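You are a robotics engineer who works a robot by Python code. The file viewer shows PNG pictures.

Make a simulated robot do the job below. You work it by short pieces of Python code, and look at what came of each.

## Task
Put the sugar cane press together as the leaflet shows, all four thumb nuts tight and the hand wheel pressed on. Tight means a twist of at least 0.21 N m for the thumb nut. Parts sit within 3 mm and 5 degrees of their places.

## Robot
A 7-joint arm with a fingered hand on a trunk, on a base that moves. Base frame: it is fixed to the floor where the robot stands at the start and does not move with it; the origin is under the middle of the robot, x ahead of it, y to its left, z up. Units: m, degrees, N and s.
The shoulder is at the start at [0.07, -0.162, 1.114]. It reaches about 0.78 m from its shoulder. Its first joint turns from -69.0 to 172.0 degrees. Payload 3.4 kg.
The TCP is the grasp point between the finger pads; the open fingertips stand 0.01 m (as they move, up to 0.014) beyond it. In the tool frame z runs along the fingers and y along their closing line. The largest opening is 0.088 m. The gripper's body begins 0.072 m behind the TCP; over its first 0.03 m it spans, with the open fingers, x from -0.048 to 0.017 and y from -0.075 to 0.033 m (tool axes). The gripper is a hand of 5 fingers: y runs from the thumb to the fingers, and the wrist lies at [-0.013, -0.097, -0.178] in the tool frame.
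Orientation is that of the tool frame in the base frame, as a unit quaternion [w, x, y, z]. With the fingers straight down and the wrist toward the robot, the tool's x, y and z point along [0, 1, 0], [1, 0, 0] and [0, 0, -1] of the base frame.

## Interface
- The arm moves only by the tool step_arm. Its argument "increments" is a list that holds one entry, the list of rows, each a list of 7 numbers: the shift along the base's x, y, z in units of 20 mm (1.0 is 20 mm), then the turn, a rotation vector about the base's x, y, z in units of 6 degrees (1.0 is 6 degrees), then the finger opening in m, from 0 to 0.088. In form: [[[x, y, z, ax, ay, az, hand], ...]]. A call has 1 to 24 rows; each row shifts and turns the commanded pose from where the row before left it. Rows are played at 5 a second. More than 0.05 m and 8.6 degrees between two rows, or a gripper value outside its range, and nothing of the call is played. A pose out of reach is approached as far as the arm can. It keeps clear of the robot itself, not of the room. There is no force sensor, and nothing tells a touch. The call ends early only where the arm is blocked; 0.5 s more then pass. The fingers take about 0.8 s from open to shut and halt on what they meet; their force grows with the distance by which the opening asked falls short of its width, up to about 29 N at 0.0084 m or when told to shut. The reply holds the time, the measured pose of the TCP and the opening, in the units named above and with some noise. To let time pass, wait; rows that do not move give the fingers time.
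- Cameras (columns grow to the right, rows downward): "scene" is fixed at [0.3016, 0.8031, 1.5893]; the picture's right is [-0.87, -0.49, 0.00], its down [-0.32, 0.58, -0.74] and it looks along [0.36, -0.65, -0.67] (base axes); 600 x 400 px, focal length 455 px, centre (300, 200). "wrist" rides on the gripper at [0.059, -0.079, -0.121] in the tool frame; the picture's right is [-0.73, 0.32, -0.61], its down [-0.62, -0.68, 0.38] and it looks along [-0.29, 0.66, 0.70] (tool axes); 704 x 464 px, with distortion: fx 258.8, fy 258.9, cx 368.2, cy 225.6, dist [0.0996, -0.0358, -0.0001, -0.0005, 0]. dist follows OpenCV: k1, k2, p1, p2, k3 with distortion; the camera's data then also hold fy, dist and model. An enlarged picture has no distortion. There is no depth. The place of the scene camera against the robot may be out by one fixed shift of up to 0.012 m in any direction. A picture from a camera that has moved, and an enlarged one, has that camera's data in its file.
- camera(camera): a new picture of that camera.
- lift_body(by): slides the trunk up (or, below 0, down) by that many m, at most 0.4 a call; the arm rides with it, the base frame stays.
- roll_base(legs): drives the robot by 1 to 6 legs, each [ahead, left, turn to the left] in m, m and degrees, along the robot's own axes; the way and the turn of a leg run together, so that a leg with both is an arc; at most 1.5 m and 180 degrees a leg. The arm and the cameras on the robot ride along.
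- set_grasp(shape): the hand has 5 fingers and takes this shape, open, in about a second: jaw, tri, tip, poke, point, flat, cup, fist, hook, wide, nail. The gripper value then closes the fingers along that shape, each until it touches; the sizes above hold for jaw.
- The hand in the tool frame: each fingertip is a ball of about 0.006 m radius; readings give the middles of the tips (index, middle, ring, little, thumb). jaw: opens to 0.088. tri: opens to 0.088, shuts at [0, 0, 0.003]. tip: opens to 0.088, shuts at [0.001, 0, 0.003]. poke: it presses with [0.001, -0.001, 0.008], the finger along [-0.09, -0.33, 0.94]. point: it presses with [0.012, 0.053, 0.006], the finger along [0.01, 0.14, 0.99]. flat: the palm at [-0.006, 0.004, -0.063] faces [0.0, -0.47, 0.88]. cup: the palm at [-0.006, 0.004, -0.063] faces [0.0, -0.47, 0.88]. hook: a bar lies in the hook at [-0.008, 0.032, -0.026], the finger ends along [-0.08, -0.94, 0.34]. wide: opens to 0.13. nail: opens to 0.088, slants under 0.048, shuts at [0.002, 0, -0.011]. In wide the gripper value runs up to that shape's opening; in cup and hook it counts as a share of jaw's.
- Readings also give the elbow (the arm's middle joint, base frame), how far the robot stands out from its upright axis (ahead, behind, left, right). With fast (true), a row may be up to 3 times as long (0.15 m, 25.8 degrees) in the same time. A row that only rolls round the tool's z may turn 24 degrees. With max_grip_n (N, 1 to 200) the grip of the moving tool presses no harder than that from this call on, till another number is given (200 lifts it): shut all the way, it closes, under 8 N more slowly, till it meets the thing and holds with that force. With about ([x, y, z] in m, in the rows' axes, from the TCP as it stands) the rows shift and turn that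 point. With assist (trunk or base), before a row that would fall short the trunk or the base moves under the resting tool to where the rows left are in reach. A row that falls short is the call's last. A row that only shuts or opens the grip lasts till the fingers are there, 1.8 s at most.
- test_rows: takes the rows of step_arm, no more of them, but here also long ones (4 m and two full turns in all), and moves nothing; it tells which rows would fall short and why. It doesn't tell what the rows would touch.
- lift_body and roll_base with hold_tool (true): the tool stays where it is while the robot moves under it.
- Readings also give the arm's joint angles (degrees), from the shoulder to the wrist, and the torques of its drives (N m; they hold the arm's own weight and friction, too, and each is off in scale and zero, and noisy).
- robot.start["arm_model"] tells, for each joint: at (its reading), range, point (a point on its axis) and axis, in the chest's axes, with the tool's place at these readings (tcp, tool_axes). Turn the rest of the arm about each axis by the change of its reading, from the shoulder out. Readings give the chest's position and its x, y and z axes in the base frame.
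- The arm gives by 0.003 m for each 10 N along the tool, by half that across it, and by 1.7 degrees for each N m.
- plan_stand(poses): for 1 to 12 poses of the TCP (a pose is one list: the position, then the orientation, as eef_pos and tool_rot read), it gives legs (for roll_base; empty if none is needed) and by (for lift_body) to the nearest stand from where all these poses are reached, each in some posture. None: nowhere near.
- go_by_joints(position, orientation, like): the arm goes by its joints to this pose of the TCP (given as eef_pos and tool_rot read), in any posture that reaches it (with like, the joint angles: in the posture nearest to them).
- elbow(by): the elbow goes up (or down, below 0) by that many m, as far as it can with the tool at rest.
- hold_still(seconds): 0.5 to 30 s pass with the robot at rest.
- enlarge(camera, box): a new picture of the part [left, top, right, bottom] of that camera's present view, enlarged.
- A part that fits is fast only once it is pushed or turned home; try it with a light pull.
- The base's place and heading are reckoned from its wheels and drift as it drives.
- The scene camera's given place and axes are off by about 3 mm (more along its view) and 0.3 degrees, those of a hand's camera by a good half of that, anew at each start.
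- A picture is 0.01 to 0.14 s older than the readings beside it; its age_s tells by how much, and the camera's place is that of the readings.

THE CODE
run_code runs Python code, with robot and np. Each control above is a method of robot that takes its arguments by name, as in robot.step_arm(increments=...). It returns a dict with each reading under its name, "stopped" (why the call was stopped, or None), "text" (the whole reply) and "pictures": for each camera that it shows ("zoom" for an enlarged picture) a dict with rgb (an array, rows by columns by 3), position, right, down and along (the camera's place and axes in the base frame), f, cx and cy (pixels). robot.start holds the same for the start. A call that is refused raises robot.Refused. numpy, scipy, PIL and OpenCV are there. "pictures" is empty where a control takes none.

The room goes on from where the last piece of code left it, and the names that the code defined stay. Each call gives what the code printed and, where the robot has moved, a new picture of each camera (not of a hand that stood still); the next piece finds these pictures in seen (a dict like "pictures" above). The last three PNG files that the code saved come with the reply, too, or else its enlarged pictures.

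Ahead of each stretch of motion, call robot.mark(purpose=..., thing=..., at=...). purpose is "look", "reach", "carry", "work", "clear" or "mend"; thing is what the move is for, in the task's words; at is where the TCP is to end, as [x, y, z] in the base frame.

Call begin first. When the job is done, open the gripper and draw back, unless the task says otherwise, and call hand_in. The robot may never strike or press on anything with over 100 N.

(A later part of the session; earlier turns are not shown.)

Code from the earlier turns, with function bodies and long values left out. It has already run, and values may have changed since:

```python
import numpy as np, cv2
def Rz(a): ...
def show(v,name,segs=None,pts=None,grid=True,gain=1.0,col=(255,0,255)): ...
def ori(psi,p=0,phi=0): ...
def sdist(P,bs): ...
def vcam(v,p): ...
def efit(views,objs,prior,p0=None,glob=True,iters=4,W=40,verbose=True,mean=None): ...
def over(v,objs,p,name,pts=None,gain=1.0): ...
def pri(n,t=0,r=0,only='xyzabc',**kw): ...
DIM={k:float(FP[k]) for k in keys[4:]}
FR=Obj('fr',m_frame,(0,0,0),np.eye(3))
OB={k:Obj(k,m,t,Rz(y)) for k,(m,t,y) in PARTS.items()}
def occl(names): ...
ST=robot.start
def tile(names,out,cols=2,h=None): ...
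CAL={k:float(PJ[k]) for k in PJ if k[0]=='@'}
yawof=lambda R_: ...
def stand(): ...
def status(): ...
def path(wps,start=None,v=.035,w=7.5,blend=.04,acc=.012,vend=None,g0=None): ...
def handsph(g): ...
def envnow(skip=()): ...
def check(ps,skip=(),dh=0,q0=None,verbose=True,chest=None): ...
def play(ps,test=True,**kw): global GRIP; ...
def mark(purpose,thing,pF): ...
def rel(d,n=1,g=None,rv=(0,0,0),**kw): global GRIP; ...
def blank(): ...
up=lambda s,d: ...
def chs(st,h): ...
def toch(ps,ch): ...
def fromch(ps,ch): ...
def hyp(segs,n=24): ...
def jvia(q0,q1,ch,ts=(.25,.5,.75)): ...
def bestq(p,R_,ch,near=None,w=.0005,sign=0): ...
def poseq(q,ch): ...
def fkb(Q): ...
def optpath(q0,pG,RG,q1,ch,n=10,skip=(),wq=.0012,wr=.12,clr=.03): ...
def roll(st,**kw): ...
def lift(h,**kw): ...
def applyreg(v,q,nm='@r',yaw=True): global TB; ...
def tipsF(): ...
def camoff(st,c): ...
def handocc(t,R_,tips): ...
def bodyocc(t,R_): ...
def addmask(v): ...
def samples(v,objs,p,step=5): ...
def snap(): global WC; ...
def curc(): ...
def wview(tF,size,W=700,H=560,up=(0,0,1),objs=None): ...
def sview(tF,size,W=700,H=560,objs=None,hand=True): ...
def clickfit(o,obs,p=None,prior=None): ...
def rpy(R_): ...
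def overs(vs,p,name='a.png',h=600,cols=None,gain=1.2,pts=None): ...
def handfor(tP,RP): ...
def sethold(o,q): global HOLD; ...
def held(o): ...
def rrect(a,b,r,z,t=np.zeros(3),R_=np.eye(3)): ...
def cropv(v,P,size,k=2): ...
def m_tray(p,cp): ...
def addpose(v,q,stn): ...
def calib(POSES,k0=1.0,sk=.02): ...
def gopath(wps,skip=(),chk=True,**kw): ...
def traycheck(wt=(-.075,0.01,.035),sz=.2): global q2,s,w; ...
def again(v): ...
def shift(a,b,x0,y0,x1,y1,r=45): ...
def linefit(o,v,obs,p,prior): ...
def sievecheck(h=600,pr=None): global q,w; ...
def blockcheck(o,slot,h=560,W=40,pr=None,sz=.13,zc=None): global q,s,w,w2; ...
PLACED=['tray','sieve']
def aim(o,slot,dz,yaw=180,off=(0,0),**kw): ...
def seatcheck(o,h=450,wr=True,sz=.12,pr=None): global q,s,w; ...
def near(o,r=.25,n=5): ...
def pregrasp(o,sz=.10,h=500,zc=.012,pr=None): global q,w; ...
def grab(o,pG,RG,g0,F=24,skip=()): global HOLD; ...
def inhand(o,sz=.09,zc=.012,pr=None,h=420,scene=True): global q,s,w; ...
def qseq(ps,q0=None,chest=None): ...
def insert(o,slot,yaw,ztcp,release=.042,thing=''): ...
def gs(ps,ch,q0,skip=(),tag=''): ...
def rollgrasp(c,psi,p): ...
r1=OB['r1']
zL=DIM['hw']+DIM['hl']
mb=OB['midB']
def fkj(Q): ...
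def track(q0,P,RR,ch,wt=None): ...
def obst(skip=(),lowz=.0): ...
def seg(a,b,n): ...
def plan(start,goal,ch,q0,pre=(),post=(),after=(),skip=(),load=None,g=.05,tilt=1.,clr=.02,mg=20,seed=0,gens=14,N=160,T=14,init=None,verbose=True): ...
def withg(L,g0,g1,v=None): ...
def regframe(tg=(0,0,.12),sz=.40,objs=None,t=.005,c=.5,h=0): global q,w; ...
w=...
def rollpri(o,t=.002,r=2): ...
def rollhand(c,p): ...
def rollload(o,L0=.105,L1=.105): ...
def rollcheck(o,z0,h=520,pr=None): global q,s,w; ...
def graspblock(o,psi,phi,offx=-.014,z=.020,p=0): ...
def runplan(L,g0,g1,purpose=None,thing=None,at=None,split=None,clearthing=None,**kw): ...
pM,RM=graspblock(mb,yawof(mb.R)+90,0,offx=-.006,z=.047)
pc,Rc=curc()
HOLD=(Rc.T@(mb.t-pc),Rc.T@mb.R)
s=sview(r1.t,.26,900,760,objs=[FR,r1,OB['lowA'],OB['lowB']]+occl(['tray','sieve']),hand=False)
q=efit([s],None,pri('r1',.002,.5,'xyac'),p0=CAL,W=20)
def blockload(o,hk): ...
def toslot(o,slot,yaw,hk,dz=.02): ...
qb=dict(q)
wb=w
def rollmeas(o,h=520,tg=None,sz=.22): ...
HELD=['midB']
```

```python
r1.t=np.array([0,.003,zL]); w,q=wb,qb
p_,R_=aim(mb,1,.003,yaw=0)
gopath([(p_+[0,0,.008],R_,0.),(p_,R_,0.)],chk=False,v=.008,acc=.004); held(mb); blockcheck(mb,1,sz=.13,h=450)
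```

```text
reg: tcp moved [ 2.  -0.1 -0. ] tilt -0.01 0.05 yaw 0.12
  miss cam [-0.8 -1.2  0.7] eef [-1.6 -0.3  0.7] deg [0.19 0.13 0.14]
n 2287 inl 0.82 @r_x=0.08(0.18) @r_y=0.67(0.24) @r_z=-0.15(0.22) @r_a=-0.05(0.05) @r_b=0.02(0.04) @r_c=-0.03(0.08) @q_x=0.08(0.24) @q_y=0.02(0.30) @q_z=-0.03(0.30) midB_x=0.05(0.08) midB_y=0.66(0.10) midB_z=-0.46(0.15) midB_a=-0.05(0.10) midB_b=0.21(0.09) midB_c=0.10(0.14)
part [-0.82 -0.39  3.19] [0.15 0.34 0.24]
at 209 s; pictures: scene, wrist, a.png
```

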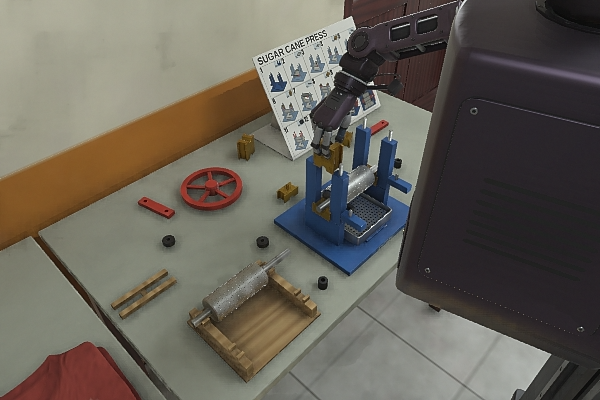

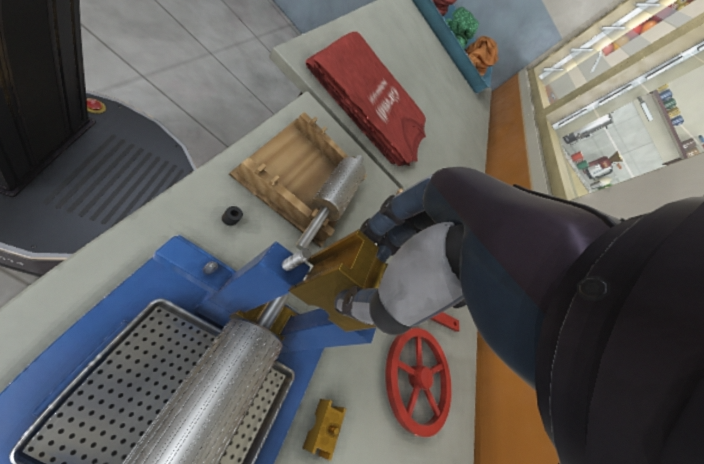

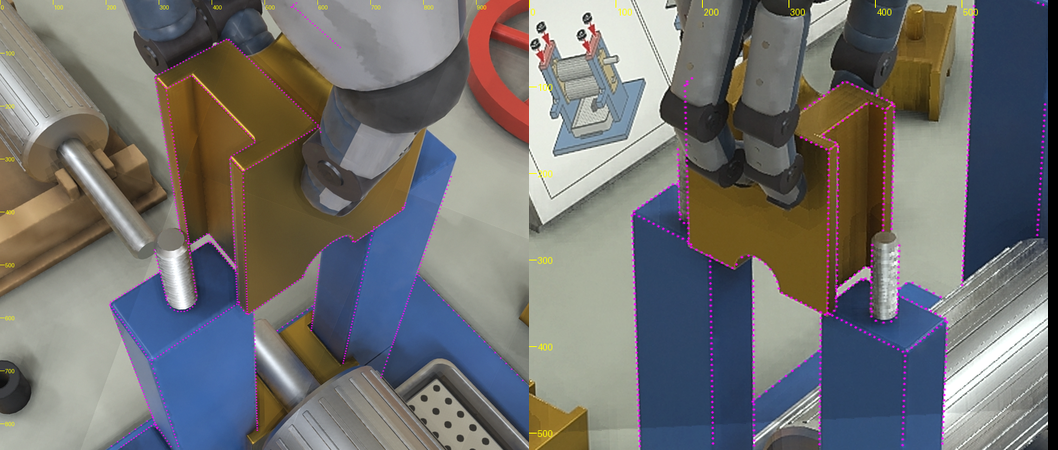

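```python
zM=DIM['hw']+DIM['hl']
if insert(mb,1,0,.184):
    mark('clear','middle bearing block',(-.006,.085,.2)); rel([0,0,0],1,g=.042); snap()
    mb.t,mb.R=np.array([0,DIM['py'],zM]),Rz(0); seatcheck(mb,sz=.14,pr=pri('midB',.0007,.7,z=.006)); status()
```

```text
reg: tcp moved [ 0.1  0.5 -0.2] tilt -0.05 0.02 yaw -0.03
  miss cam [ 1.6  2.2 -1.1] eef [-0.3  2.6 -0.2] deg [-0.11 -0.36 -0.15]
dtq [ 0.1  -0.04  0.2   0.39  0.19  0.    0.  ]
n 2227 inl 0.79 @r_x=-1.10(0.17) @r_y=-1.06(0.21) @r_z=0.41(0.22) @r_a=-0.03(0.05) @r_b=-0.00(0.04) @r_c=0.01(0.09) @q_x=0.05(0.25) @q_y=-0.01(0.30) @q_z=0.03(0.31) midB_x=-1.57(0.08) midB_y=-1.53(0.09) midB_z=0.34(0.15) midB_a=-0.46(0.10) midB_b=0.61(0.09) midB_c=0.25(0.14)
part [ 0.32  0.59 -7.73] [-0.58  0.25  0.11]
reg: tcp moved [-1.1 -1.1  0.4] tilt -0.03 -0.0 yaw 0.01
  miss cam [-1.   0.3  3.3] eef [-1.1  0.9  2.1] deg [0.02 0.15 0.04]
dtq [ 0.1  -1.75 -0.6   1.12  0.28  0.06 -0.01] [-0.001   0.0853  0.1408]
n 1307 inl 0.82 midB_x=-0.27(0.14) midB_y=-0.47(0.15) midB_z=0.91(0.13) midB_a=0.12(0.18) midB_b=-0.07(0.16) midB_c=0.14(0.17) @r_x=0.33(0.16) @r_y=1.30(0.24) @r_z=-0.36(0.18) @r_a=-0.03(0.06) @r_b=-0.06(0.04) @r_c=0.01(0.08)
midB [ -0.3  84.3 104.8] [ 0.11 -0.07  0.14]
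t 214.2 tcp [-0.0096  0.0862  0.1859] ang [89.69  0.07 -3.23] open 0.0422 q [18.6, 67.1, -46.5, 72.3, 118.9, -55.0, -101.1] elbow [-0.225 -0.039  0.501] chest [-0.47   0.348  0.63 ] 15.1 stopped None
at 214 s; pictures: scene, wrist, a.png
```

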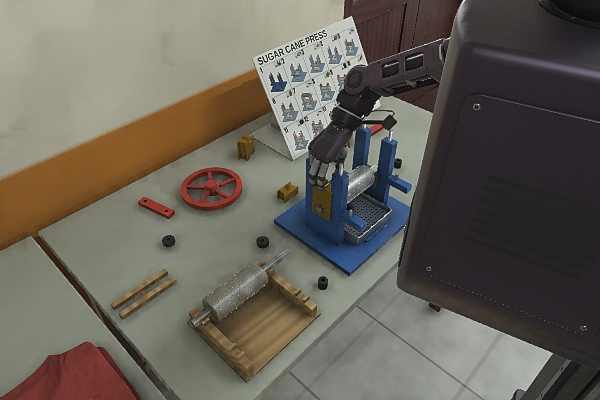

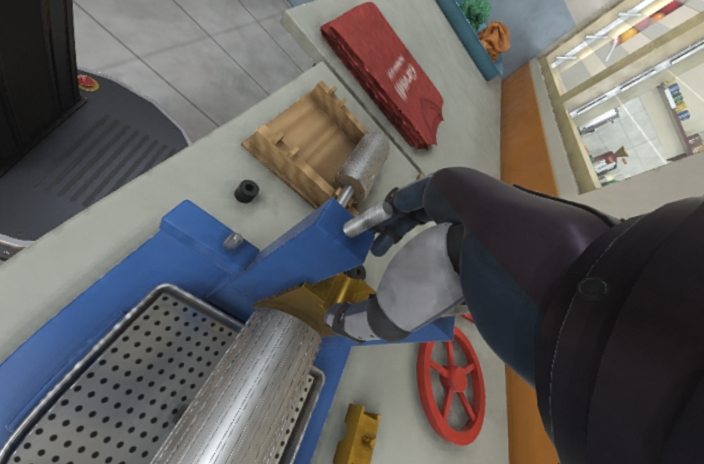

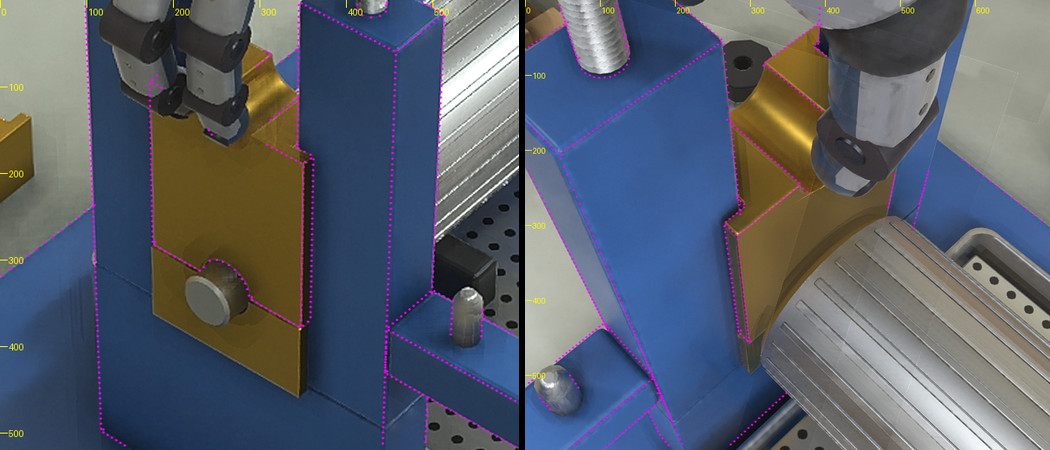

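```python
applyreg(w,q); mb.t,mb.R=np.array([0,DIM['py'],.1046]),np.eye(3); PLACED.append('midB'); HELD=[]
t=rollmeas(r1,400); r1.t=np.array([0,t[1],zL])
ye=t[1]+DIM['rE']; RPU=ori(90,-25,0); th=np.array(ST['fingertips'][4]); print(th)
pPU=np.array([0,ye+.006,zL])-RPU@th   # thumb ball just touching the shaft end
p0,R0=curc()
wps=[(p0+[0,0,.065],R0,.042),(pPU+[0,.012,.135],ori(90,-15),.042),(pPU+[0,.008,.04],RPU,.042),(pPU+[0,.004,0],RPU,.042)]
ps=path(wps,start=(p0,R0),v=.032,blend=.03); check(ps); gs(ps,stand(),np.array(ST['joint angles'])); print(pPU)
H=handsph(.042); X=H[:,:3]@RPU.T+pPU; e=envnow()
for n in e:
    d=sdist(X,[e[n]])-H[:,3]
    if d.min()<.015: print(n,round(d.min(),4),H[d.argmin()].round(3))
```

```text
reg: tcp moved [ 0.4  1.2 -0.3] tilt -0.03 -0.06 yaw 0.01
n 2468 inl 0.82 @r_x=0.24(0.23) @r_y=0.36(0.27) @r_z=0.13(0.19) @r_a=-0.07(0.07) @r_b=-0.00(0.05) @r_c=0.04(0.08) r1_x=0.25(0.11) r1_y=0.02(0.11) r1_z=0.11(0.15) r1_a=0.29(0.11) r1_c=0.23(0.09)
r1 [  0.2   3.  104. ]
[ 0.0004 -0.0284  0.0014]
rows 12 margin 21 bad [] {'fing': (0.005, 'r11', 12), 'palm': (0.0139, 'stud11', 0), 'wrist': (0.0172, 'post11', 12), 'arm': (0.1695, 'stud-1-1', 12)} q [ 31.  49. -63.  67.  76. -52. -65.]
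           margin  22@7/12 j6 step 11 q4min  67  [ 31.  48. -62.  67.  75. -53. -65.]
[0.0004 0.1401 0.0932]
post11 0.0136 [-0.013 -0.058 -0.126  0.038]
stud11 0.0149 [-0.013 -0.075 -0.149  0.04 ]
lowB0 0.0092 [ 0.    -0.027  0.002  0.006]
lowB1 0.0092 [ 0.    -0.027  0.002  0.006]
midB0 0.0096 [ 0.    -0.027  0.002  0.006]
midB2 0.0096 [ 0.    -0.027  0.002  0.006]
r11 0.001 [ 0.    -0.027  0.002  0.006]
at 214 s; pictures: b.png
```

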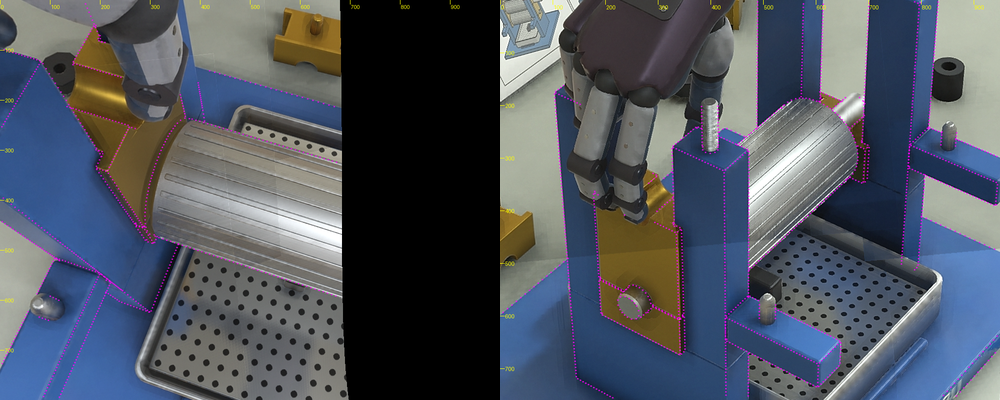

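```python
mark('mend','lower roller',pPU-[0,.003,0])
play(ps); snap(); status()
S_ref=sview((0,.1,zL),.09,600,500)
w=wview((0,.1,zL),.16,800,700,objs=[FR,r1,OB['lowB'],mb]); q=efit([w],None,pri('@r',.002,.15),p0=CAL,W=30); applyreg(w,q)
p_,R_=curc(); tp=p_+R_@np.array(ST['fingertips'][4]); print('thumb',tp,'gap',tp[1]-.006-ye)
show(vcam(S_ref,CAL)|{'rgb':S_ref['rgb']},'t1.png',pts=[tp],gain=1.3); over(w,None,q,'t0.png'); tile(['t0.png','t1.png'],'a.png',h=450)
```

```text
t 217.0 tcp [0.0008 0.1448 0.0913] ang [ 89.82 -24.68  -0.02] open 0.0422 q [30.9, 48.6, -62.5, 67.1, 75.2, -52.3, -65.1] elbow [-0.186  0.041  0.442] chest [-0.469  0.35   0.628] 15.1 stopped None
n 762 inl 0.83 @r_x=-0.33(0.14) @r_y=0.61(0.14) @r_z=0.38(0.15) @r_a=-0.26(0.06) @r_b=0.13(0.06) @r_c=-0.08(0.07)
reg: tcp moved [-0.6 -0.1  0.2] tilt -0.26 0.13 yaw -0.08
thumb [0.0011 0.1183 0.1021] gap 0.004572757479516881
at 217 s; pictures: scene, wrist, a.png
```

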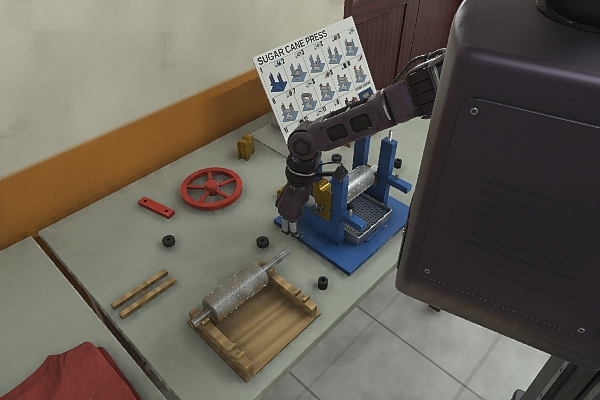

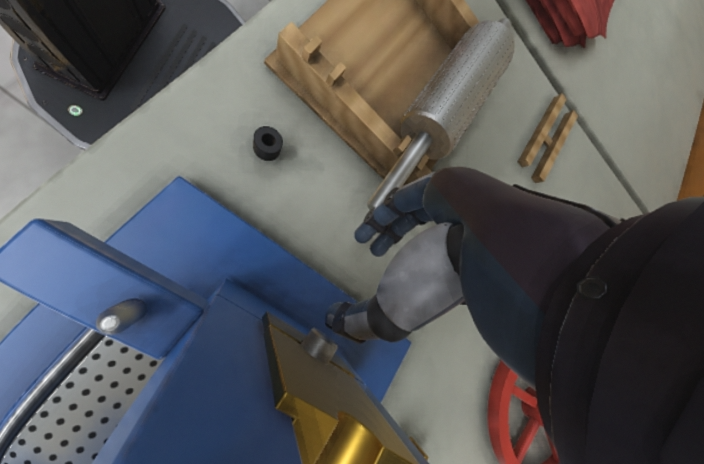

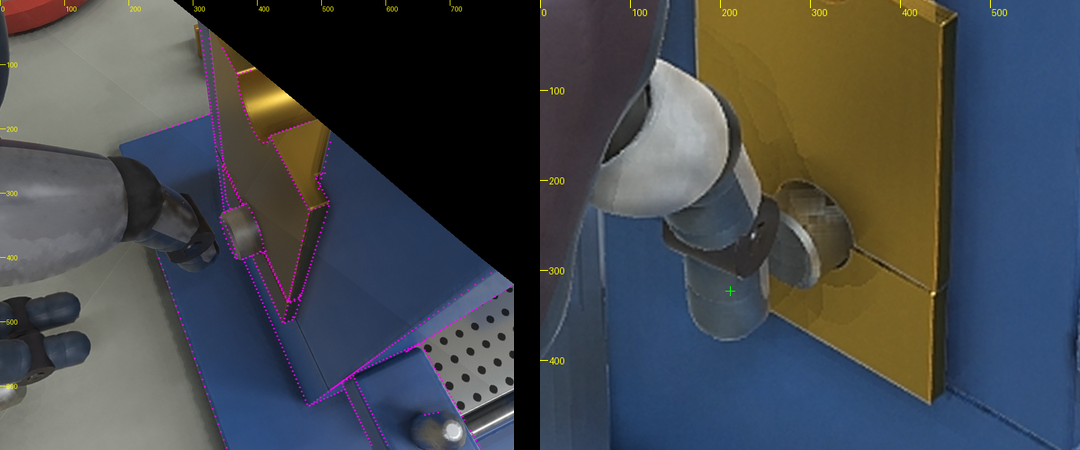

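```python
tq=np.array(ST['joint torques']); rel([-.001,-.008,0.001],4); snap(); print(np.array(ST['joint torques'])-tq,ST['fingertips'][4])
def r1meas(o=None,h=420):
    o=o or r1
    oth=[OB[k] for k in PLACED if k[:3] in('low','mid')]
    w_=wview((0,.1,o.t[2]),.12,800,700,objs=[FR,o]+oth); s_=sview(o.t,.27,950,760,objs=[FR,o]+oth)
    q_=efit([w_,s_],None,{**pri('@r',.002,.15,c=.25),**pri(o.n,.0003,.1,'xyzac',y=.003)},p0=CAL,W=30); print(o.n,(o.pose(q_)[0]*1000).round(1)); overs([w_,s_],q_,'a.png',h=h); return o.pose(q_)[0]
r1.t=np.array([0,.001,zL]); t=r1meas()
```

```text
[-0.85  2.13 -0.18 -0.98 -0.09 -0.36 -0.06] [0.0009, -0.0265, 0.0016]
n 2117 inl 0.80 @r_x=1.21(0.11) @r_y=1.52(0.11) @r_z=0.30(0.13) @r_a=-0.23(0.05) @r_b=0.02(0.06) @r_c=-0.28(0.07) r1_x=0.27(0.13) r1_y=2.10(0.16) r1_z=-0.04(0.20) r1_a=0.03(0.09) r1_c=0.06(0.06)
r1 [  0.3   3.1 103.8]
at 218 s; pictures: scene, wrist, a.png
```

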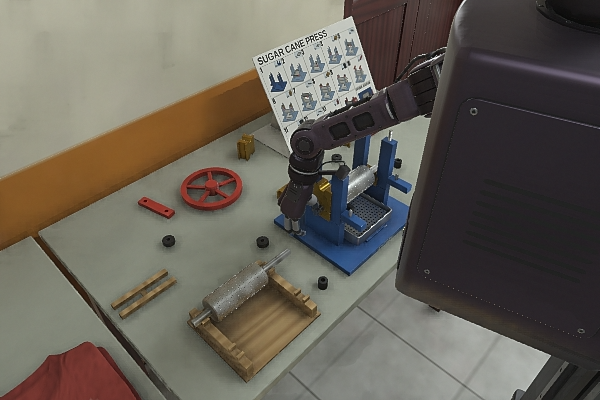

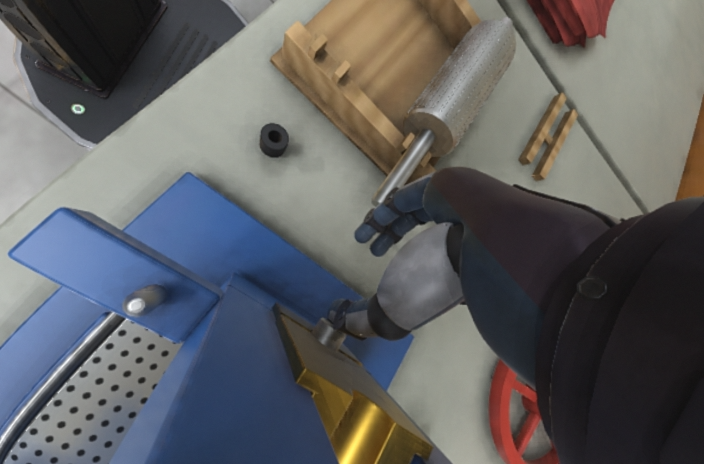

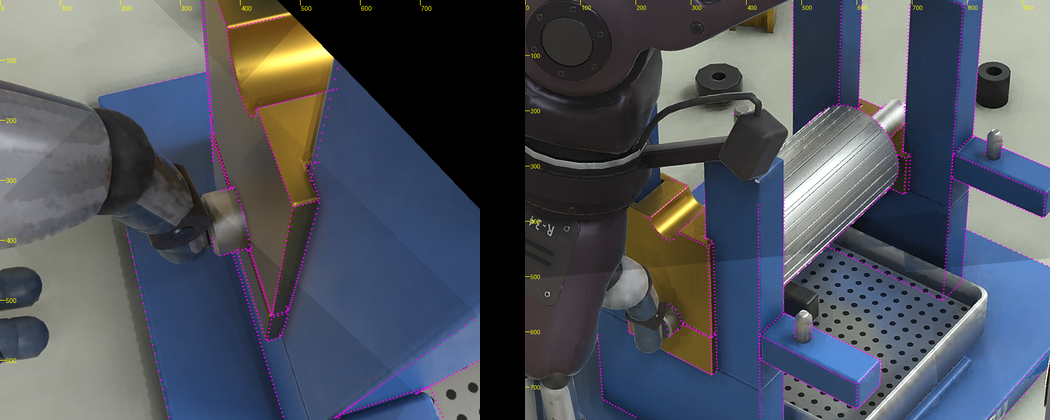

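```python
rel([0,-.003,0],2); snap(); print(np.array(ST['joint torques'])-tq,ST['fingertips'][4]); r1.t=np.array([0,.002,zL]); t=r1meas()
```

```text
[-1.01  2.86 -0.46 -2.12 -0.48 -0.37 -0.11] [-0.0004, -0.0246, 0.0026]
n 2153 inl 0.79 @r_x=0.47(0.11) @r_y=0.21(0.11) @r_z=0.35(0.13) @r_a=-0.19(0.05) @r_b=-0.02(0.06) @r_c=-0.28(0.07) r1_x=0.21(0.13) r1_y=-1.20(0.12) r1_z=-0.01(0.18) r1_a=0.04(0.09) r1_c=0.09(0.07)
r1 [  0.2   0.8 103.9]
at 219 s; pictures: scene, wrist, a.png
```

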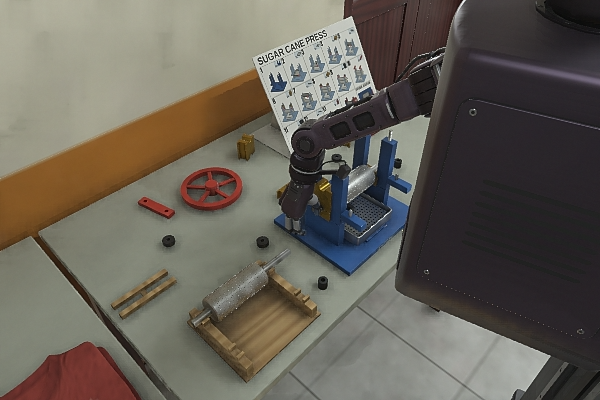

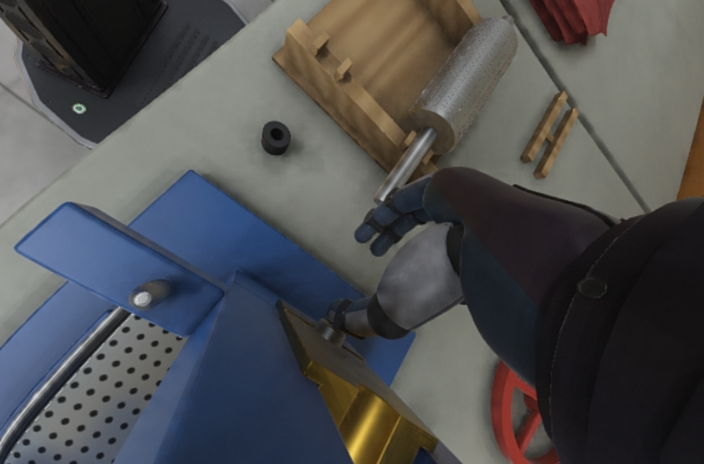

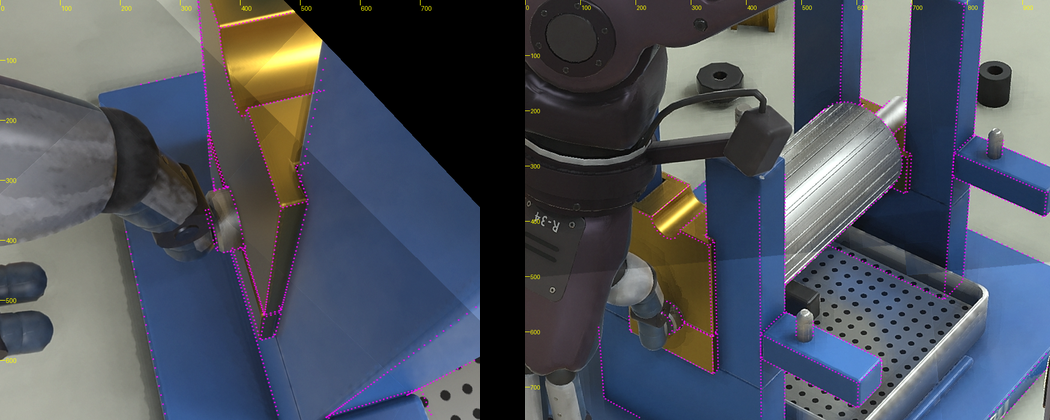

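```python
import os, glob, inspect
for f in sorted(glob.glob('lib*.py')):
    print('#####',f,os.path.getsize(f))
print(os.getcwd())
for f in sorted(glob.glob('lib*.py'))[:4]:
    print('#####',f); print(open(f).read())
blank()
```

```text
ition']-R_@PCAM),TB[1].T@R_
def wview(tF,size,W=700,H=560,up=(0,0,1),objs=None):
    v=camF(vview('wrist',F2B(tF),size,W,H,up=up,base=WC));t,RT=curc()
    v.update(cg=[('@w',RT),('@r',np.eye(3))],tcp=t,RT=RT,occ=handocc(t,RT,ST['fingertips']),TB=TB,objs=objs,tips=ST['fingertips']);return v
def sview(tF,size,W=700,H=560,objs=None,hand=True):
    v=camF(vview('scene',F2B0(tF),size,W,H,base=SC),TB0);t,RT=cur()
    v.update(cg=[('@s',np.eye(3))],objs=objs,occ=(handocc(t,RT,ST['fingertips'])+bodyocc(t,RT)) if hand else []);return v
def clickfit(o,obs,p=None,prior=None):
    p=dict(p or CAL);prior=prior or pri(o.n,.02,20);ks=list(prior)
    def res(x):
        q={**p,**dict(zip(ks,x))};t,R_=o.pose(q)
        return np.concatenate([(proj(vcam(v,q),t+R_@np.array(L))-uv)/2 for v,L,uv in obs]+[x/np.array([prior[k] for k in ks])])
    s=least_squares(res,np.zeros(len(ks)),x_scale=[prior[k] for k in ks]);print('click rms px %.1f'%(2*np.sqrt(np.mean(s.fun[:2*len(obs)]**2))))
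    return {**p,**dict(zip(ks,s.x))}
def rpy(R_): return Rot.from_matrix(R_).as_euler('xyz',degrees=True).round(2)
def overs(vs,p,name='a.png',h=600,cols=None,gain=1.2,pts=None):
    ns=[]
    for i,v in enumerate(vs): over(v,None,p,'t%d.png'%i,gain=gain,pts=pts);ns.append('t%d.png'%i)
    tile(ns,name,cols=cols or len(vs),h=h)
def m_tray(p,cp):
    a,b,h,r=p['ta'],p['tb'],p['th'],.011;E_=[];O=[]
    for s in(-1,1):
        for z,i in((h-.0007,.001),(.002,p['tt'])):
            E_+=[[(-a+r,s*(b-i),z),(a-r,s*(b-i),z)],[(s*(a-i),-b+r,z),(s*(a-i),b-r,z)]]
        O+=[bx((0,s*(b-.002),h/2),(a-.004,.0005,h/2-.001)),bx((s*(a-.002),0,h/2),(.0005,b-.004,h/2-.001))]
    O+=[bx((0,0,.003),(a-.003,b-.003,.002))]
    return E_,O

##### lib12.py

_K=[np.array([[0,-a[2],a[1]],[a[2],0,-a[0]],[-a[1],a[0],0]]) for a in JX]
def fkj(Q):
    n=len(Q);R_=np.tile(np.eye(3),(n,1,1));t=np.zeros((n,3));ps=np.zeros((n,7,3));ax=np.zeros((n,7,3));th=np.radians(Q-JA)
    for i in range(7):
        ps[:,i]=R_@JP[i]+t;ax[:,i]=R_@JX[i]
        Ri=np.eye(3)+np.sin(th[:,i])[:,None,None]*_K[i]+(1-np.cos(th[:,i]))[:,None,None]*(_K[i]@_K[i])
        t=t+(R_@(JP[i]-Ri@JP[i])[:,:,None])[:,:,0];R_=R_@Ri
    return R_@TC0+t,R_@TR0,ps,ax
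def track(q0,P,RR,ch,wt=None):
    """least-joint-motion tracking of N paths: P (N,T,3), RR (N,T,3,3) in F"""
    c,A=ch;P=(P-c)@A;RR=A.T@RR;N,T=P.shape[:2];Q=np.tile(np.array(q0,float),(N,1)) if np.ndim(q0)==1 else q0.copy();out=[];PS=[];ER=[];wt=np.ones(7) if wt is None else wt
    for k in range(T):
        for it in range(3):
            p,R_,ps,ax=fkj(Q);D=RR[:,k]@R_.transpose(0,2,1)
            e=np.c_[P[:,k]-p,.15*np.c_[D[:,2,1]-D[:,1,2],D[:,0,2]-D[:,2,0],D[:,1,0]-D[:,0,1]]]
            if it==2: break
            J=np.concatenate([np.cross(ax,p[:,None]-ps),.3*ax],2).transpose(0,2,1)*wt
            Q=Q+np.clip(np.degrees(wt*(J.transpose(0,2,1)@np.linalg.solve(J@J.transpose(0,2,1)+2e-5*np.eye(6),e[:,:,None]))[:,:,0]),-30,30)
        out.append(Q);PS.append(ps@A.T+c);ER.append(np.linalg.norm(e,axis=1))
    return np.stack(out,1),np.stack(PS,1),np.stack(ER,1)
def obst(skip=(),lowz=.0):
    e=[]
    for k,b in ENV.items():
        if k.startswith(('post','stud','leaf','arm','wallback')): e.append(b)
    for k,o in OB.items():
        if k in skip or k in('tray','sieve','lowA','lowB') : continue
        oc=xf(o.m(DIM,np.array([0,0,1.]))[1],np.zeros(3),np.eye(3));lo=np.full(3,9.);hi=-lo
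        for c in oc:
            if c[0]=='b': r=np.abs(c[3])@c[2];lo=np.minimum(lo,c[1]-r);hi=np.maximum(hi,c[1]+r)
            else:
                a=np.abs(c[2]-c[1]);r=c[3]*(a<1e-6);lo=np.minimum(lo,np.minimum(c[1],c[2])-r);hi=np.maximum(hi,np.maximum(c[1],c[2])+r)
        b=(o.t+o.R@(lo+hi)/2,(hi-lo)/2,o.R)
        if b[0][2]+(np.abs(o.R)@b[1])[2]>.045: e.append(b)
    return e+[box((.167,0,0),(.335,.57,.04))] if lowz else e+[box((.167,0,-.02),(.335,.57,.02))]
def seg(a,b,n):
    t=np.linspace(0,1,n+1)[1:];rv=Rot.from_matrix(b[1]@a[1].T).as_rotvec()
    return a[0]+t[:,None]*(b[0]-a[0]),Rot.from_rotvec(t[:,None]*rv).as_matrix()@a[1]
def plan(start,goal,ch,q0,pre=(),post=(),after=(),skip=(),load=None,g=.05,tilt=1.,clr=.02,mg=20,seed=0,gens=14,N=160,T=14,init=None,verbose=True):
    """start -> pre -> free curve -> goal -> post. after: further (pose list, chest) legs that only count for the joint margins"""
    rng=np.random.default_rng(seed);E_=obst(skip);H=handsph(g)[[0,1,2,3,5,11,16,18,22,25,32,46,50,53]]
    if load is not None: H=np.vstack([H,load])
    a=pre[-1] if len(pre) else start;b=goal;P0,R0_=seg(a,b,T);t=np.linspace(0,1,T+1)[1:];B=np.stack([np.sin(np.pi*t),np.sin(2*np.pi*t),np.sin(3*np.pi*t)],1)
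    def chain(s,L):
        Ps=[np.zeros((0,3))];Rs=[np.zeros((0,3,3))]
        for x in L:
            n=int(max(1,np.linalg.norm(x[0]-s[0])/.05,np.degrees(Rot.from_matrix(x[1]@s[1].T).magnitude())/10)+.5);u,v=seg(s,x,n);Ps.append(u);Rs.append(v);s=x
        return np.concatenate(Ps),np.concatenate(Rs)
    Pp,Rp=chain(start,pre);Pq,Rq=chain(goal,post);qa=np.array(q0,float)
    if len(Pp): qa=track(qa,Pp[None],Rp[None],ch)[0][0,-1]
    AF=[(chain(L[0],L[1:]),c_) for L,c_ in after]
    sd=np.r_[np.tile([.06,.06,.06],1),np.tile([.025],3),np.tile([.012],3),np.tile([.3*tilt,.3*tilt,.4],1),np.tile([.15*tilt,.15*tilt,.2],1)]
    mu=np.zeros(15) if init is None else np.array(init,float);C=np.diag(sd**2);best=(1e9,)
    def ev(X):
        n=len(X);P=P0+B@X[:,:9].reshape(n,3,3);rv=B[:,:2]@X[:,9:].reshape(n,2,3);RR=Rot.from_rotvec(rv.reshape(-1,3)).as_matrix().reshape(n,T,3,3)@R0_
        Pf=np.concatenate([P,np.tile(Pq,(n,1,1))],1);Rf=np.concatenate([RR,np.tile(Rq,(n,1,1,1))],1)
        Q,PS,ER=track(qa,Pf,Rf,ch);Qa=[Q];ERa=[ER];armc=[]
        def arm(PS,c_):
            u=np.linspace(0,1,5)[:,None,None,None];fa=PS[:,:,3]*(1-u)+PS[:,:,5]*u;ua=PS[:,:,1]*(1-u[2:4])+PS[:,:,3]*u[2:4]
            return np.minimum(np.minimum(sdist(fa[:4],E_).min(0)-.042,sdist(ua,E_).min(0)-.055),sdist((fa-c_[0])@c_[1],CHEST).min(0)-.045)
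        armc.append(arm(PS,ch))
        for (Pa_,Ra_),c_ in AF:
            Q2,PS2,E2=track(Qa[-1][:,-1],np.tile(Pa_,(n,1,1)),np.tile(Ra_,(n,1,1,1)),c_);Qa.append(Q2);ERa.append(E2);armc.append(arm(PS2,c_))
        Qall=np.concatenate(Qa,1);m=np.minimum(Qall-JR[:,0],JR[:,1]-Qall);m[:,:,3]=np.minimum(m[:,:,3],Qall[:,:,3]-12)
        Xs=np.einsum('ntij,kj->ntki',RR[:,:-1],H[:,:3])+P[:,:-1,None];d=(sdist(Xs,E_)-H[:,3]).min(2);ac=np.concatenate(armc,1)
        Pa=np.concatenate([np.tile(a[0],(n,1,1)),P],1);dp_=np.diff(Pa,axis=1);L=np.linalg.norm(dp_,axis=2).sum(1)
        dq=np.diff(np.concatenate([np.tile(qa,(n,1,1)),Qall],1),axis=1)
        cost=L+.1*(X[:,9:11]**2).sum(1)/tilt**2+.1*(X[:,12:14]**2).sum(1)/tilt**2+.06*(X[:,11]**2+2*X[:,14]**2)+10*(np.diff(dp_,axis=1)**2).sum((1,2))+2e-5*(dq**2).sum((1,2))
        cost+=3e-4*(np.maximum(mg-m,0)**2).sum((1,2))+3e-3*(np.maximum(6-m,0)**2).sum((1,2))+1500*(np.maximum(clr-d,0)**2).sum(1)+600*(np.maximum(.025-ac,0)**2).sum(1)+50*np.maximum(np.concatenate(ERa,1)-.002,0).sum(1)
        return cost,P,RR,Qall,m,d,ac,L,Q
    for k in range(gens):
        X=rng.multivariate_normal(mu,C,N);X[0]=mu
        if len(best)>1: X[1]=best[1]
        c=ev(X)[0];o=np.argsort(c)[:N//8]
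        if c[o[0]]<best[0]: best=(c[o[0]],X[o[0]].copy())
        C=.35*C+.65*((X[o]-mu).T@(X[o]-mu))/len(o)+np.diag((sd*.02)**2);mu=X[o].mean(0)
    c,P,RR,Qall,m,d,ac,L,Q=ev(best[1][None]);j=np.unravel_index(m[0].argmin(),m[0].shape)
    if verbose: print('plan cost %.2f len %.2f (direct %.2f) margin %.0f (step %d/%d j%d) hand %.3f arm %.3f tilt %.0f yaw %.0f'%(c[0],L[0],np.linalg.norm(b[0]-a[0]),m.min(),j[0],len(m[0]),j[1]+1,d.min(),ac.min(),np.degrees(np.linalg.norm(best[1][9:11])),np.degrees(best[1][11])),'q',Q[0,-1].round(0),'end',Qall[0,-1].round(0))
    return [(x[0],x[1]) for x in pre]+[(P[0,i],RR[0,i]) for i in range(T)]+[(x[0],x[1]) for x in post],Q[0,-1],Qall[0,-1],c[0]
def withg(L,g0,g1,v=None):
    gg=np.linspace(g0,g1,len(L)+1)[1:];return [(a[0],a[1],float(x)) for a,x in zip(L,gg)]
at 219 s; pictures: z.png
```

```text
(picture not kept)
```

```python
print(os.getcwd())
import re
fs=sorted(glob.glob('lib*.py'),key=lambda s:int(re.sub(r'\D','',s) or 0))
for f in fs: print(f,os.path.getsize(f),re.findall(r'^def (\w+)',open(f).read(),re.M))
blank()
```

```text
/workdir/runs/start0
lib.py 1945 ['camR', 'proj', 'ray', 'onz', 'onplane', 'tri', 'subcam', 'q2R', 'R2q', 'Rz', 'Rx', 'Ry']
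lib2.py 3062 ['vview', 'show']
lib3.py 1863 ['_rod', 'fk', 'ik', 'ori', 'reach']
lib4.py 2850 ['aik', 'margin', 'box', 'sdist', 'sols']
lib5.py 10547 ['B2F', 'F2B', 'camF', 'boxedges', 'perp', 'circ', 'sil', 'cyl', 'bx', 'xf', 'hidden', 'vcam', 'samples', 'spts', 'grads', 'profile', 'efit', 'over', 'pri', 'm_frame', 'm_tray', 'handocc']
lib6.py 3510 ['mk_block', 'm_cap', 'm_sieve', 'mk_roll', 'm_spring', 'm_nut', 'm_feed', 'm_wheel']
lib7.py 6535 ['upd', 'cur', 'angs', 'stand', 'status', 'path', 'torows', 'handsph', 'envnow', 'check', 'play', 'mark', 'rel', 'testlong', 'blank']
lib8.py 1786 ['dp', 'sim']
lib9.py 1514 ['chs', 'toch', 'fromch', 'hyp', 'jvia', 'bestq', 'poseq']
lib10.py 1513 ['fkb', 'optpath']
lib11.py 3867 ['handocc', 'bodyocc', 'addmask', 'samples', 'snap', 'curc', 'wview', 'sview', 'clickfit', 'rpy', 'overs', 'm_tray']
lib12.py 6279 ['fkj', 'track', 'obst', 'seg', 'plan', 'withg']
at 219 s; pictures: z.png
```

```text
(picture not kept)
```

View /workdir/runs/start0/lib5.py

```text
     1	
     2	from scipy.ndimage import gaussian_filter1d, map_coordinates
     3	def B2F(P): return (np.asarray(P,float)-TB[0])@TB[1]
     4	def F2B(P): return np.asarray(P,float)@TB[1].T+TB[0]
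     5	def camF(c,tb=None):
     6	    t,R_=tb or TB; d=dict(c); d['position']=(np.array(c['position'])-t)@R_
     7	    for k in('right','down','along'): d[k]=np.array(c[k])@R_
     8	    return d
     9	def boxedges(c,h,skip=()):
    10	    c=np.array(c,float);h=np.array(h,float);o=[]
    11	    for a in range(3):
    12	        b,d=[(1,2),(0,2),(0,1)][a]
    13	        for s in(-1,1):
    14	            for t in(-1,1):
    15	                p=np.zeros(3);p[b]=s*h[b];p[d]=t*h[d];q=p.copy();p[a]=-h[a];q[a]=h[a]
    16	                if 'bottom' in skip and p[2]<0 and q[2]<0: continue
    17	                if 'top' in skip and p[2]>0 and q[2]>0: continue
    18	                o.append([c+p,c+q])
    19	    return o
    20	def perp(ax):
    21	    ax=np.array(ax,float); u=np.cross(ax,[0,1,0] if abs(ax[1])<.9 else [0,0,1]); u/=np.linalg.norm(u); return u,np.cross(ax,u)
    22	def circ(c,r,ax=(0,0,1),n=20,a0=0,a1=360):
    23	    u,v=perp(ax); t=np.radians(np.linspace(a0,a1,n+1)); k=1+(np.radians(a1-a0)/n)**2/12
    24	    P=np.array(c)+k*r*(np.cos(t)[:,None]*u+np.sin(t)[:,None]*v); return [[P[i],P[i+1]] for i in range(n)]
    25	def sil(p0,p1,r,cp):
    26	    p0=np.array(p0,float);p1=np.array(p1,float);ax=(p1-p0)/np.linalg.norm(p1-p0)
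    27	    d=cp-p0; d=d-ax*(d@ax); D=np.linalg.norm(d); d/=D; n=np.cross(ax,d); c=min(r/D,.99); s=np.sqrt(1-c*c)
    28	    return [[p0+r*(c*d+k*s*n),p1+r*(c*d+k*s*n)] for k in(-1,1)]
    29	def cyl(p0,p1,r): return ('c',np.array(p0,float),np.array(p1,float),r)
    30	def bx(c,h): return ('b',np.array(c,float),np.array(h,float),np.eye(3))
    31	def xf(occ,t,R_):
    32	    return [('b',R_@o[1]+t,o[2],R_@o[3]) if o[0]=='b' else (o[0],R_@o[1]+t,R_@o[2]+t,o[3]) for o in occ]
    33	def hidden(P,cp,occ,sh=0.0005):
    34	    D=cp-P; h=np.zeros(len(P),bool)
    35	    for o in occ:
    36	        if o[0]=='b':
    37	            p=(P-o[1])@o[3]; d=D@o[3]; d=np.where(np.abs(d)<1e-9,1e-9,d); hh=np.maximum(o[2]-sh,o[2]*.4)
    38	            a=(-hh-p)/d;b=(hh-p)/d; t0=np.minimum(a,b).max(1);t1=np.maximum(a,b).min(1)
    39	            h|=(t1>t0)&(t1>0)&(t0<1)
    40	        else:
    41	            ax=o[2]-o[1];L=np.linalg.norm(ax);ax=ax/L; r=o[3]-sh; e=-r if o[0]=='k' else sh
    42	            p=P-o[1];pa=p@ax;da=D@ax;da=np.where(np.abs(da)<1e-9,1e-9,da);pp=p-pa[:,None]*ax;dp=D-da[:,None]*ax
    43	            A=(dp*dp).sum(1)+1e-12;Bq=(pp*dp).sum(1);C=(pp*pp).sum(1)-r*r;di=Bq*Bq-A*C;s=np.sqrt(np.maximum(di,0))
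    44	            a=(e-pa)/da;b=(L-e-pa)/da
    45	            t0=np.maximum((-Bq-s)/A,np.minimum(a,b));t1=np.minimum((-Bq+s)/A,np.maximum(a,b))
    46	            h|=(di>0)&(t1>t0)&(t1>0)&(t0<1)
    47	    return h
    48	class Obj:
    49	    """pose = base(t,R) moved by params name_x,y,z (base axes of F) and name_a,b,c (degrees about F axes)"""
    50	    def __init__(s,name,model,t,R_,fit=True): s.n=name;s.m=model;s.t=np.array(t,float);s.R=np.array(R_,float);s.fit=fit
    51	    def pose(s,p):
    52	        g=lambda k:p.get(s.n+'_'+k,0.)
    53	        return s.t+np.array([g('x'),g('y'),g('z')]),Rot.from_rotvec(np.radians([g('a'),g('b'),g('c')])).as_matrix()@s.R
    54	    def geo(s,p,cp):
    55	        t,R_=s.pose(p); sg,oc=s.m({**DIM,**p},R_.T@(cp-t))
    56	        return (np.array(sg)@R_.T+t if len(sg) else np.zeros((0,2,3))),xf(oc,t,R_)
    57	def vcam(v,p):
    58	    c={k:v[k] for k in('position','right','down','along','f','cx','cy')}
    59	    for nm,A in v.get('cg',[]):
    60	        g=lambda k:p.get(nm+'_'+k,0.)
    61	        c=corr(c,A@np.array([g('x'),g('y'),g('z')]),A@np.radians([g('a'),g('b'),g('c')]))
    62	    return c
    63	def samples(v,objs,p,step=5):
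    64	    c=vcam(v,p);cp=c['position'];G=[o.geo(p,cp) for o in objs]
    65	    occ=sum([g[1] for g in G],[])+v.get('occ',[])
    66	    S=np.concatenate([g[0] for g,o in zip(G,objs) if o.fit])
    67	    front=((S-cp)@c['along']).min(1)>0.02
    68	    uv=proj(c,S);L=np.linalg.norm(uv[:,1]-uv[:,0],axis=1); n=np.where(front,np.clip((L/step).astype(int),1,70),0)
    69	    idx=np.repeat(np.arange(len(S)),n); t=np.concatenate([(np.arange(k)+.5)/k for k in n if k>0])
    70	    P=S[idx,0]*(1-t[:,None])+S[idx,1]*t[:,None]; u=proj(c,P);H,W=v['rgb'].shape[:2]
    71	    ok=(u[:,0]>3)&(u[:,0]<W-3)&(u[:,1]>3)&(u[:,1]<H-3)&(L[idx]>1)
    72	    ok[ok]&=~hidden(P[ok],cp,occ)
    73	    tn=(uv[:,1]-uv[:,0])[idx];tn/=np.linalg.norm(tn,axis=1)[:,None]+1e-9
    74	    return idx[ok],t[ok],u[ok],np.c_[-tn[ok,1],tn[ok,0]]
    75	def spts(v,objs,p,idx,t):
    76	    c=vcam(v,p);S=np.concatenate([o.geo(p,c['position'])[0] for o in objs if o.fit])
    77	    return proj(c,S[idx,0]*(1-t[:,None])+S[idx,1]*t[:,None])
    78	def grads(v):
    79	    if 'gx' not in v:
    80	        im=np.sqrt(v['rgb'].astype(np.float32)+4)*20; im=cv2.GaussianBlur(im,(0,0),v.get('sig',1.2))
    81	        v['gx']=cv2.Sobel(im,cv2.CV_32F,1,0)/8;v['gy']=cv2.Sobel(im,cv2.CV_32F,0,1)/8
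    82	    return v['gx'],v['gy']
    83	def profile(v,u,n,W):
    84	    gx,gy=grads(v);s=np.arange(-W,W+1)
    85	    X=(u[:,0,None]-.5+n[:,0,None]*s).astype(np.float32);Y=(u[:,1,None]-.5+n[:,1,None]*s).astype(np.float32)
    86	    a=cv2.remap(gx,X,Y,cv2.INTER_LINEAR);b=cv2.remap(gy,X,Y,cv2.INTER_LINEAR)
    87	    gn=np.linalg.norm(a*n[:,0,None,None]+b*n[:,1,None,None],axis=2);gt=np.linalg.norm(-a*n[:,1,None,None]+b*n[:,0,None,None],axis=2)
    88	    return np.maximum(gn-1.2*gt,0)
    89	def efit(views,objs,prior,p0=None,glob=True,iters=4,W=40,verbose=True,mean=None):
    90	    p=dict(p0 or {}); ks=list(prior); sg=np.array([prior[k] for k in ks])
    91	    for k in ks: p.setdefault(k,DIM.get(k,0.))
    92	    m=np.array([(mean or {}).get(k,p[k]) for k in ks]); rng=np.random.default_rng(0)
    93	    for it in range(iters+(2 if glob else 0)):
    94	        G=glob and it<2; w=W if G else 6; Js=[];PR=[];WT=[];ID=[]
    95	        for vi,v in enumerate(views):
    96	            ob=v.get('objs',objs); idx,t,u,n=samples(v,ob,p)
    97	            if len(idx)==0: continue
    98	            J=np.zeros((len(idx),len(ks)))
    99	            for j,k in enumerate(ks):
   100	                if k.startswith('@') and not any(k.startswith(nm+'_') for nm,_ in v.get('cg',[])): continue
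   101	                if k not in DIM and k[0]!='@' and not any(k.startswith(o.n+'_') for o in ob if o.fit): continue
   102	                q=dict(p);q[k]+=sg[j]*.02;J[:,j]=((spts(v,ob,q,idx,t)-u)*n).sum(1)/.02
   103	            Js.append(J);PR.append(profile(v,u,n,w));WT.append(np.full(len(idx),v.get('w',1.)));ID.append(idx+10000*vi)
   104	        J=np.vstack(Js);g=np.vstack(PR);wt=np.concatenate(WT);ID=np.concatenate(ID);x0=(np.array([p[k] for k in ks])-m)/sg;ar=np.arange(len(J))
   105	        if G:
   106	            s=g/(g+2.5); best=None
   107	            for rep in range(3):
   108	                mu=np.zeros(len(ks));C=np.eye(len(ks))*(1.0 if it==0 else .3)
   109	                for k in range(28):
   110	                    sm=gaussian_filter1d(s,max(1,5*(1-k/20))*(1 if rep else .5),axis=1)
   111	                    X=rng.multivariate_normal(mu,C,300);d=np.clip(np.rint(X@J.T).astype(int)+w,0,2*w)
   112	                    sc=(sm[ar,d]*wt).sum(1)/wt.sum()*100-.3*((X+x0)**2).sum(1);o=np.argsort(-sc)[:40]
   113	                    C=.4*C+.6*((X[o]-mu).T@(X[o]-mu))/40+1e-9*np.eye(len(ks));mu=X[o].mean(0)
   114	                d=np.clip(np.rint(mu@J.T).astype(int)+w,0,2*w);f=(s[ar,d]*wt).sum()/wt.sum()*100-.3*((mu+x0)**2).sum()
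   115	                if best is None or f>best[0]: best=(f,mu)
   116	            dx=best[1]
   117	        else:
   118	            s=np.arange(-w,w+1);pk=np.zeros_like(g);pk[:,1:-1]=np.where((g[:,1:-1]>=g[:,:-2])&(g[:,1:-1]>g[:,2:]),g[:,1:-1],0)
   119	            i=np.clip((pk*np.exp(-s**2/(2*3.5**2))).argmax(1),1,2*w-1);a,b,c=g[ar,i-1],g[ar,i],g[ar,i+1]
   120	            r=s[i]+np.clip(.5*(a-c)/np.minimum(a-2*b+c,-1e-6),-.5,.5);st=pk[ar,i];w0=wt*st**2/(st**2+2.**2)
   121	            cnt=np.bincount(np.unique(ID,return_inverse=True)[1],w0)[np.unique(ID,return_inverse=True)[1]]
   122	            w0=w0/(1+cnt/6)/2.0**2;dx=np.zeros(len(ks))
   123	            for k in range(8):
   124	                e=r-J@dx;ww=w0/(1+(e/2.)**2);Hs=(J*ww[:,None]).T@J+np.eye(len(ks));dx=np.linalg.solve(Hs,(J*ww[:,None]).T@r-x0)
   125	        for j,k in enumerate(ks): p[k]+=dx[j]*sg[j]
   126	    sd=np.sqrt(np.diag(np.linalg.inv(Hs)))*sg
   127	    if verbose:
   128	        f=lambda k:1 if k[-2:] in('_a','_b','_c') else 1000
   129	        print('n',len(J),'inl %.2f'%np.mean((np.abs(e)<2.5)&(st>1.5)),' '.join('%s=%.2f(%.2f)'%(k,p[k]*f(k),sd[j]*f(k)) for j,k in enumerate(ks)))
   130	    return p
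   131	def over(v,objs,p,name,pts=None,gain=1.0):
   132	    im=np.clip(v['rgb'].astype(float)*gain,0,255).astype(np.uint8); idx,t,u,n=samples(v,v.get('objs',objs),p,6)
   133	    for x,y in u: cv2.circle(im,(int((x-.5)*8),int((y-.5)*8)),6,(255,0,255),-1,cv2.LINE_AA,3)
   134	    d=vcam(v,p);d['rgb']=im; show(d,name,pts=pts)
   135	def pri(n,t=0,r=0,only='xyzabc',**kw):
   136	    d={}
   137	    for k in only:
   138	        s=kw.get(k,t if k in 'xyz' else r)
   139	        if s>0: d[n+'_'+k]=s
   140	    return d
   141	def m_frame(p,cp):
   142	    g=lambda *a:[p[k] for k in a]
   143	    px,py,sx,sy,H,Hs,hw,t=g('px','py','sx','sy','H','Hs','hw','t');E_=[];O=[]
   144	    E_+=boxedges((0,0,t/2),(p['a1'],p['b'],t/2));O+=[bx((0,0,t/2),(p['a1'],p['b'],t/2))]
   145	    for s in(-1,1):
   146	        y=s*py
   147	        for k in(-1,1):
   148	            E_+=boxedges((k*px,y,(H+hw)/2),(sx,sy,(H-hw)/2),['bottom']);O+=[bx((k*px,y,(H+hw)/2),(sx,sy,(H-hw)/2))]
   149	            E_+=sil((k*px,y,H+.001),(k*px,y,Hs-.0015),p['rs'],cp)+circ((k*px,y,H),p['rs'],n=10);O+=[cyl((k*px,y,H),(k*px,y,Hs),p['rs'])]
   150	            E_+=[[(-px+sx,y+k*sy,hw),(px-sx,y+k*sy,hw)]]
   151	        E_+=boxedges((0,y,(hw+t)/2),(px+sx,sy,(hw-t)/2),['top']);O+=[bx((0,y,(hw+t)/2),(px+sx,sy,(hw-t)/2))]
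   152	        c=((-p['ax']-px-sx)/2,y,(p['ha']+p['hb'])/2);h=((p['ax']-px-sx)/2,sy,(p['ha']-p['hb'])/2);E_+=boxedges(c,h);O+=[bx(c,h)]
   153	        E_+=sil((-p['pinx'],y,p['ha']+.001),(-p['pinx'],y,p['hp']-.004),p['rp'],cp);O+=[cyl((-p['pinx'],y,p['ha']),(-p['pinx'],y,p['hp']),p['rp'])]
   154	        O+=[bx((s*p['rx'],0,t+.003),(.003,.04,.003))]
   155	    return E_,O
   156	def m_tray(p,cp):
   157	    a,b,h,r=p['ta'],p['tb'],p['th'],.009;E_=[];O=[]
   158	    for s in(-1,1):
   159	        for z,i in((h-.0005,.001),(.002,0)):
   160	            E_+=[[(-a+r,s*(b-i),z),(a-r,s*(b-i),z)],[(s*(a-i),-b+r,z),(s*(a-i),b-r,z)]]
   161	        O+=[bx((0,s*(b-.001),h/2),(a-.003,.001,h/2)),bx((s*(a-.001),0,h/2),(.001,b-.003,h/2))]
   162	    O+=[bx((0,0,.002),(a-.001,b-.001,.002))]
   163	    return E_,O
   164	def handocc(t,R_,tips):
   165	    O=[('k',np.array([x,-.04,-.108]),np.array([x2,.026,-.062]),.017) for x,x2 in((.003,.007),(-.013,-.013),(-.028,-.034))]
   166	    O+=[('k',np.array([-.013,-.097,-.178]),np.array([-.013,-.062,-.132]),.04)]
   167	    kn=[(.010,.03,-.055),(-.006,.033,-.058),(-.022,.03,-.058),(-.038,.025,-.06)]
   168	    for k,tp in zip(kn,tips[:4]):
   169	        k=np.array(k);tp=np.array(tp);L=np.linalg.norm(tp-k);md=(k+tp)/2+np.array([0,1,.3])*min(.014,.5*np.sqrt(max(.068**2-L*L,0)))
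   170	        O+=[('k',k,md,.011),('k',md,tp,.0095)]
   171	    k=np.array([0,-.028,-.068]);tp=np.array(tips[4]);md=(k+tp)/2+np.array([0,-.004,0])
   172	    O+=[('k',k,md,.016),('k',md,tp,.011)]
   173	    return xf(O,t,R_)
   174	
```

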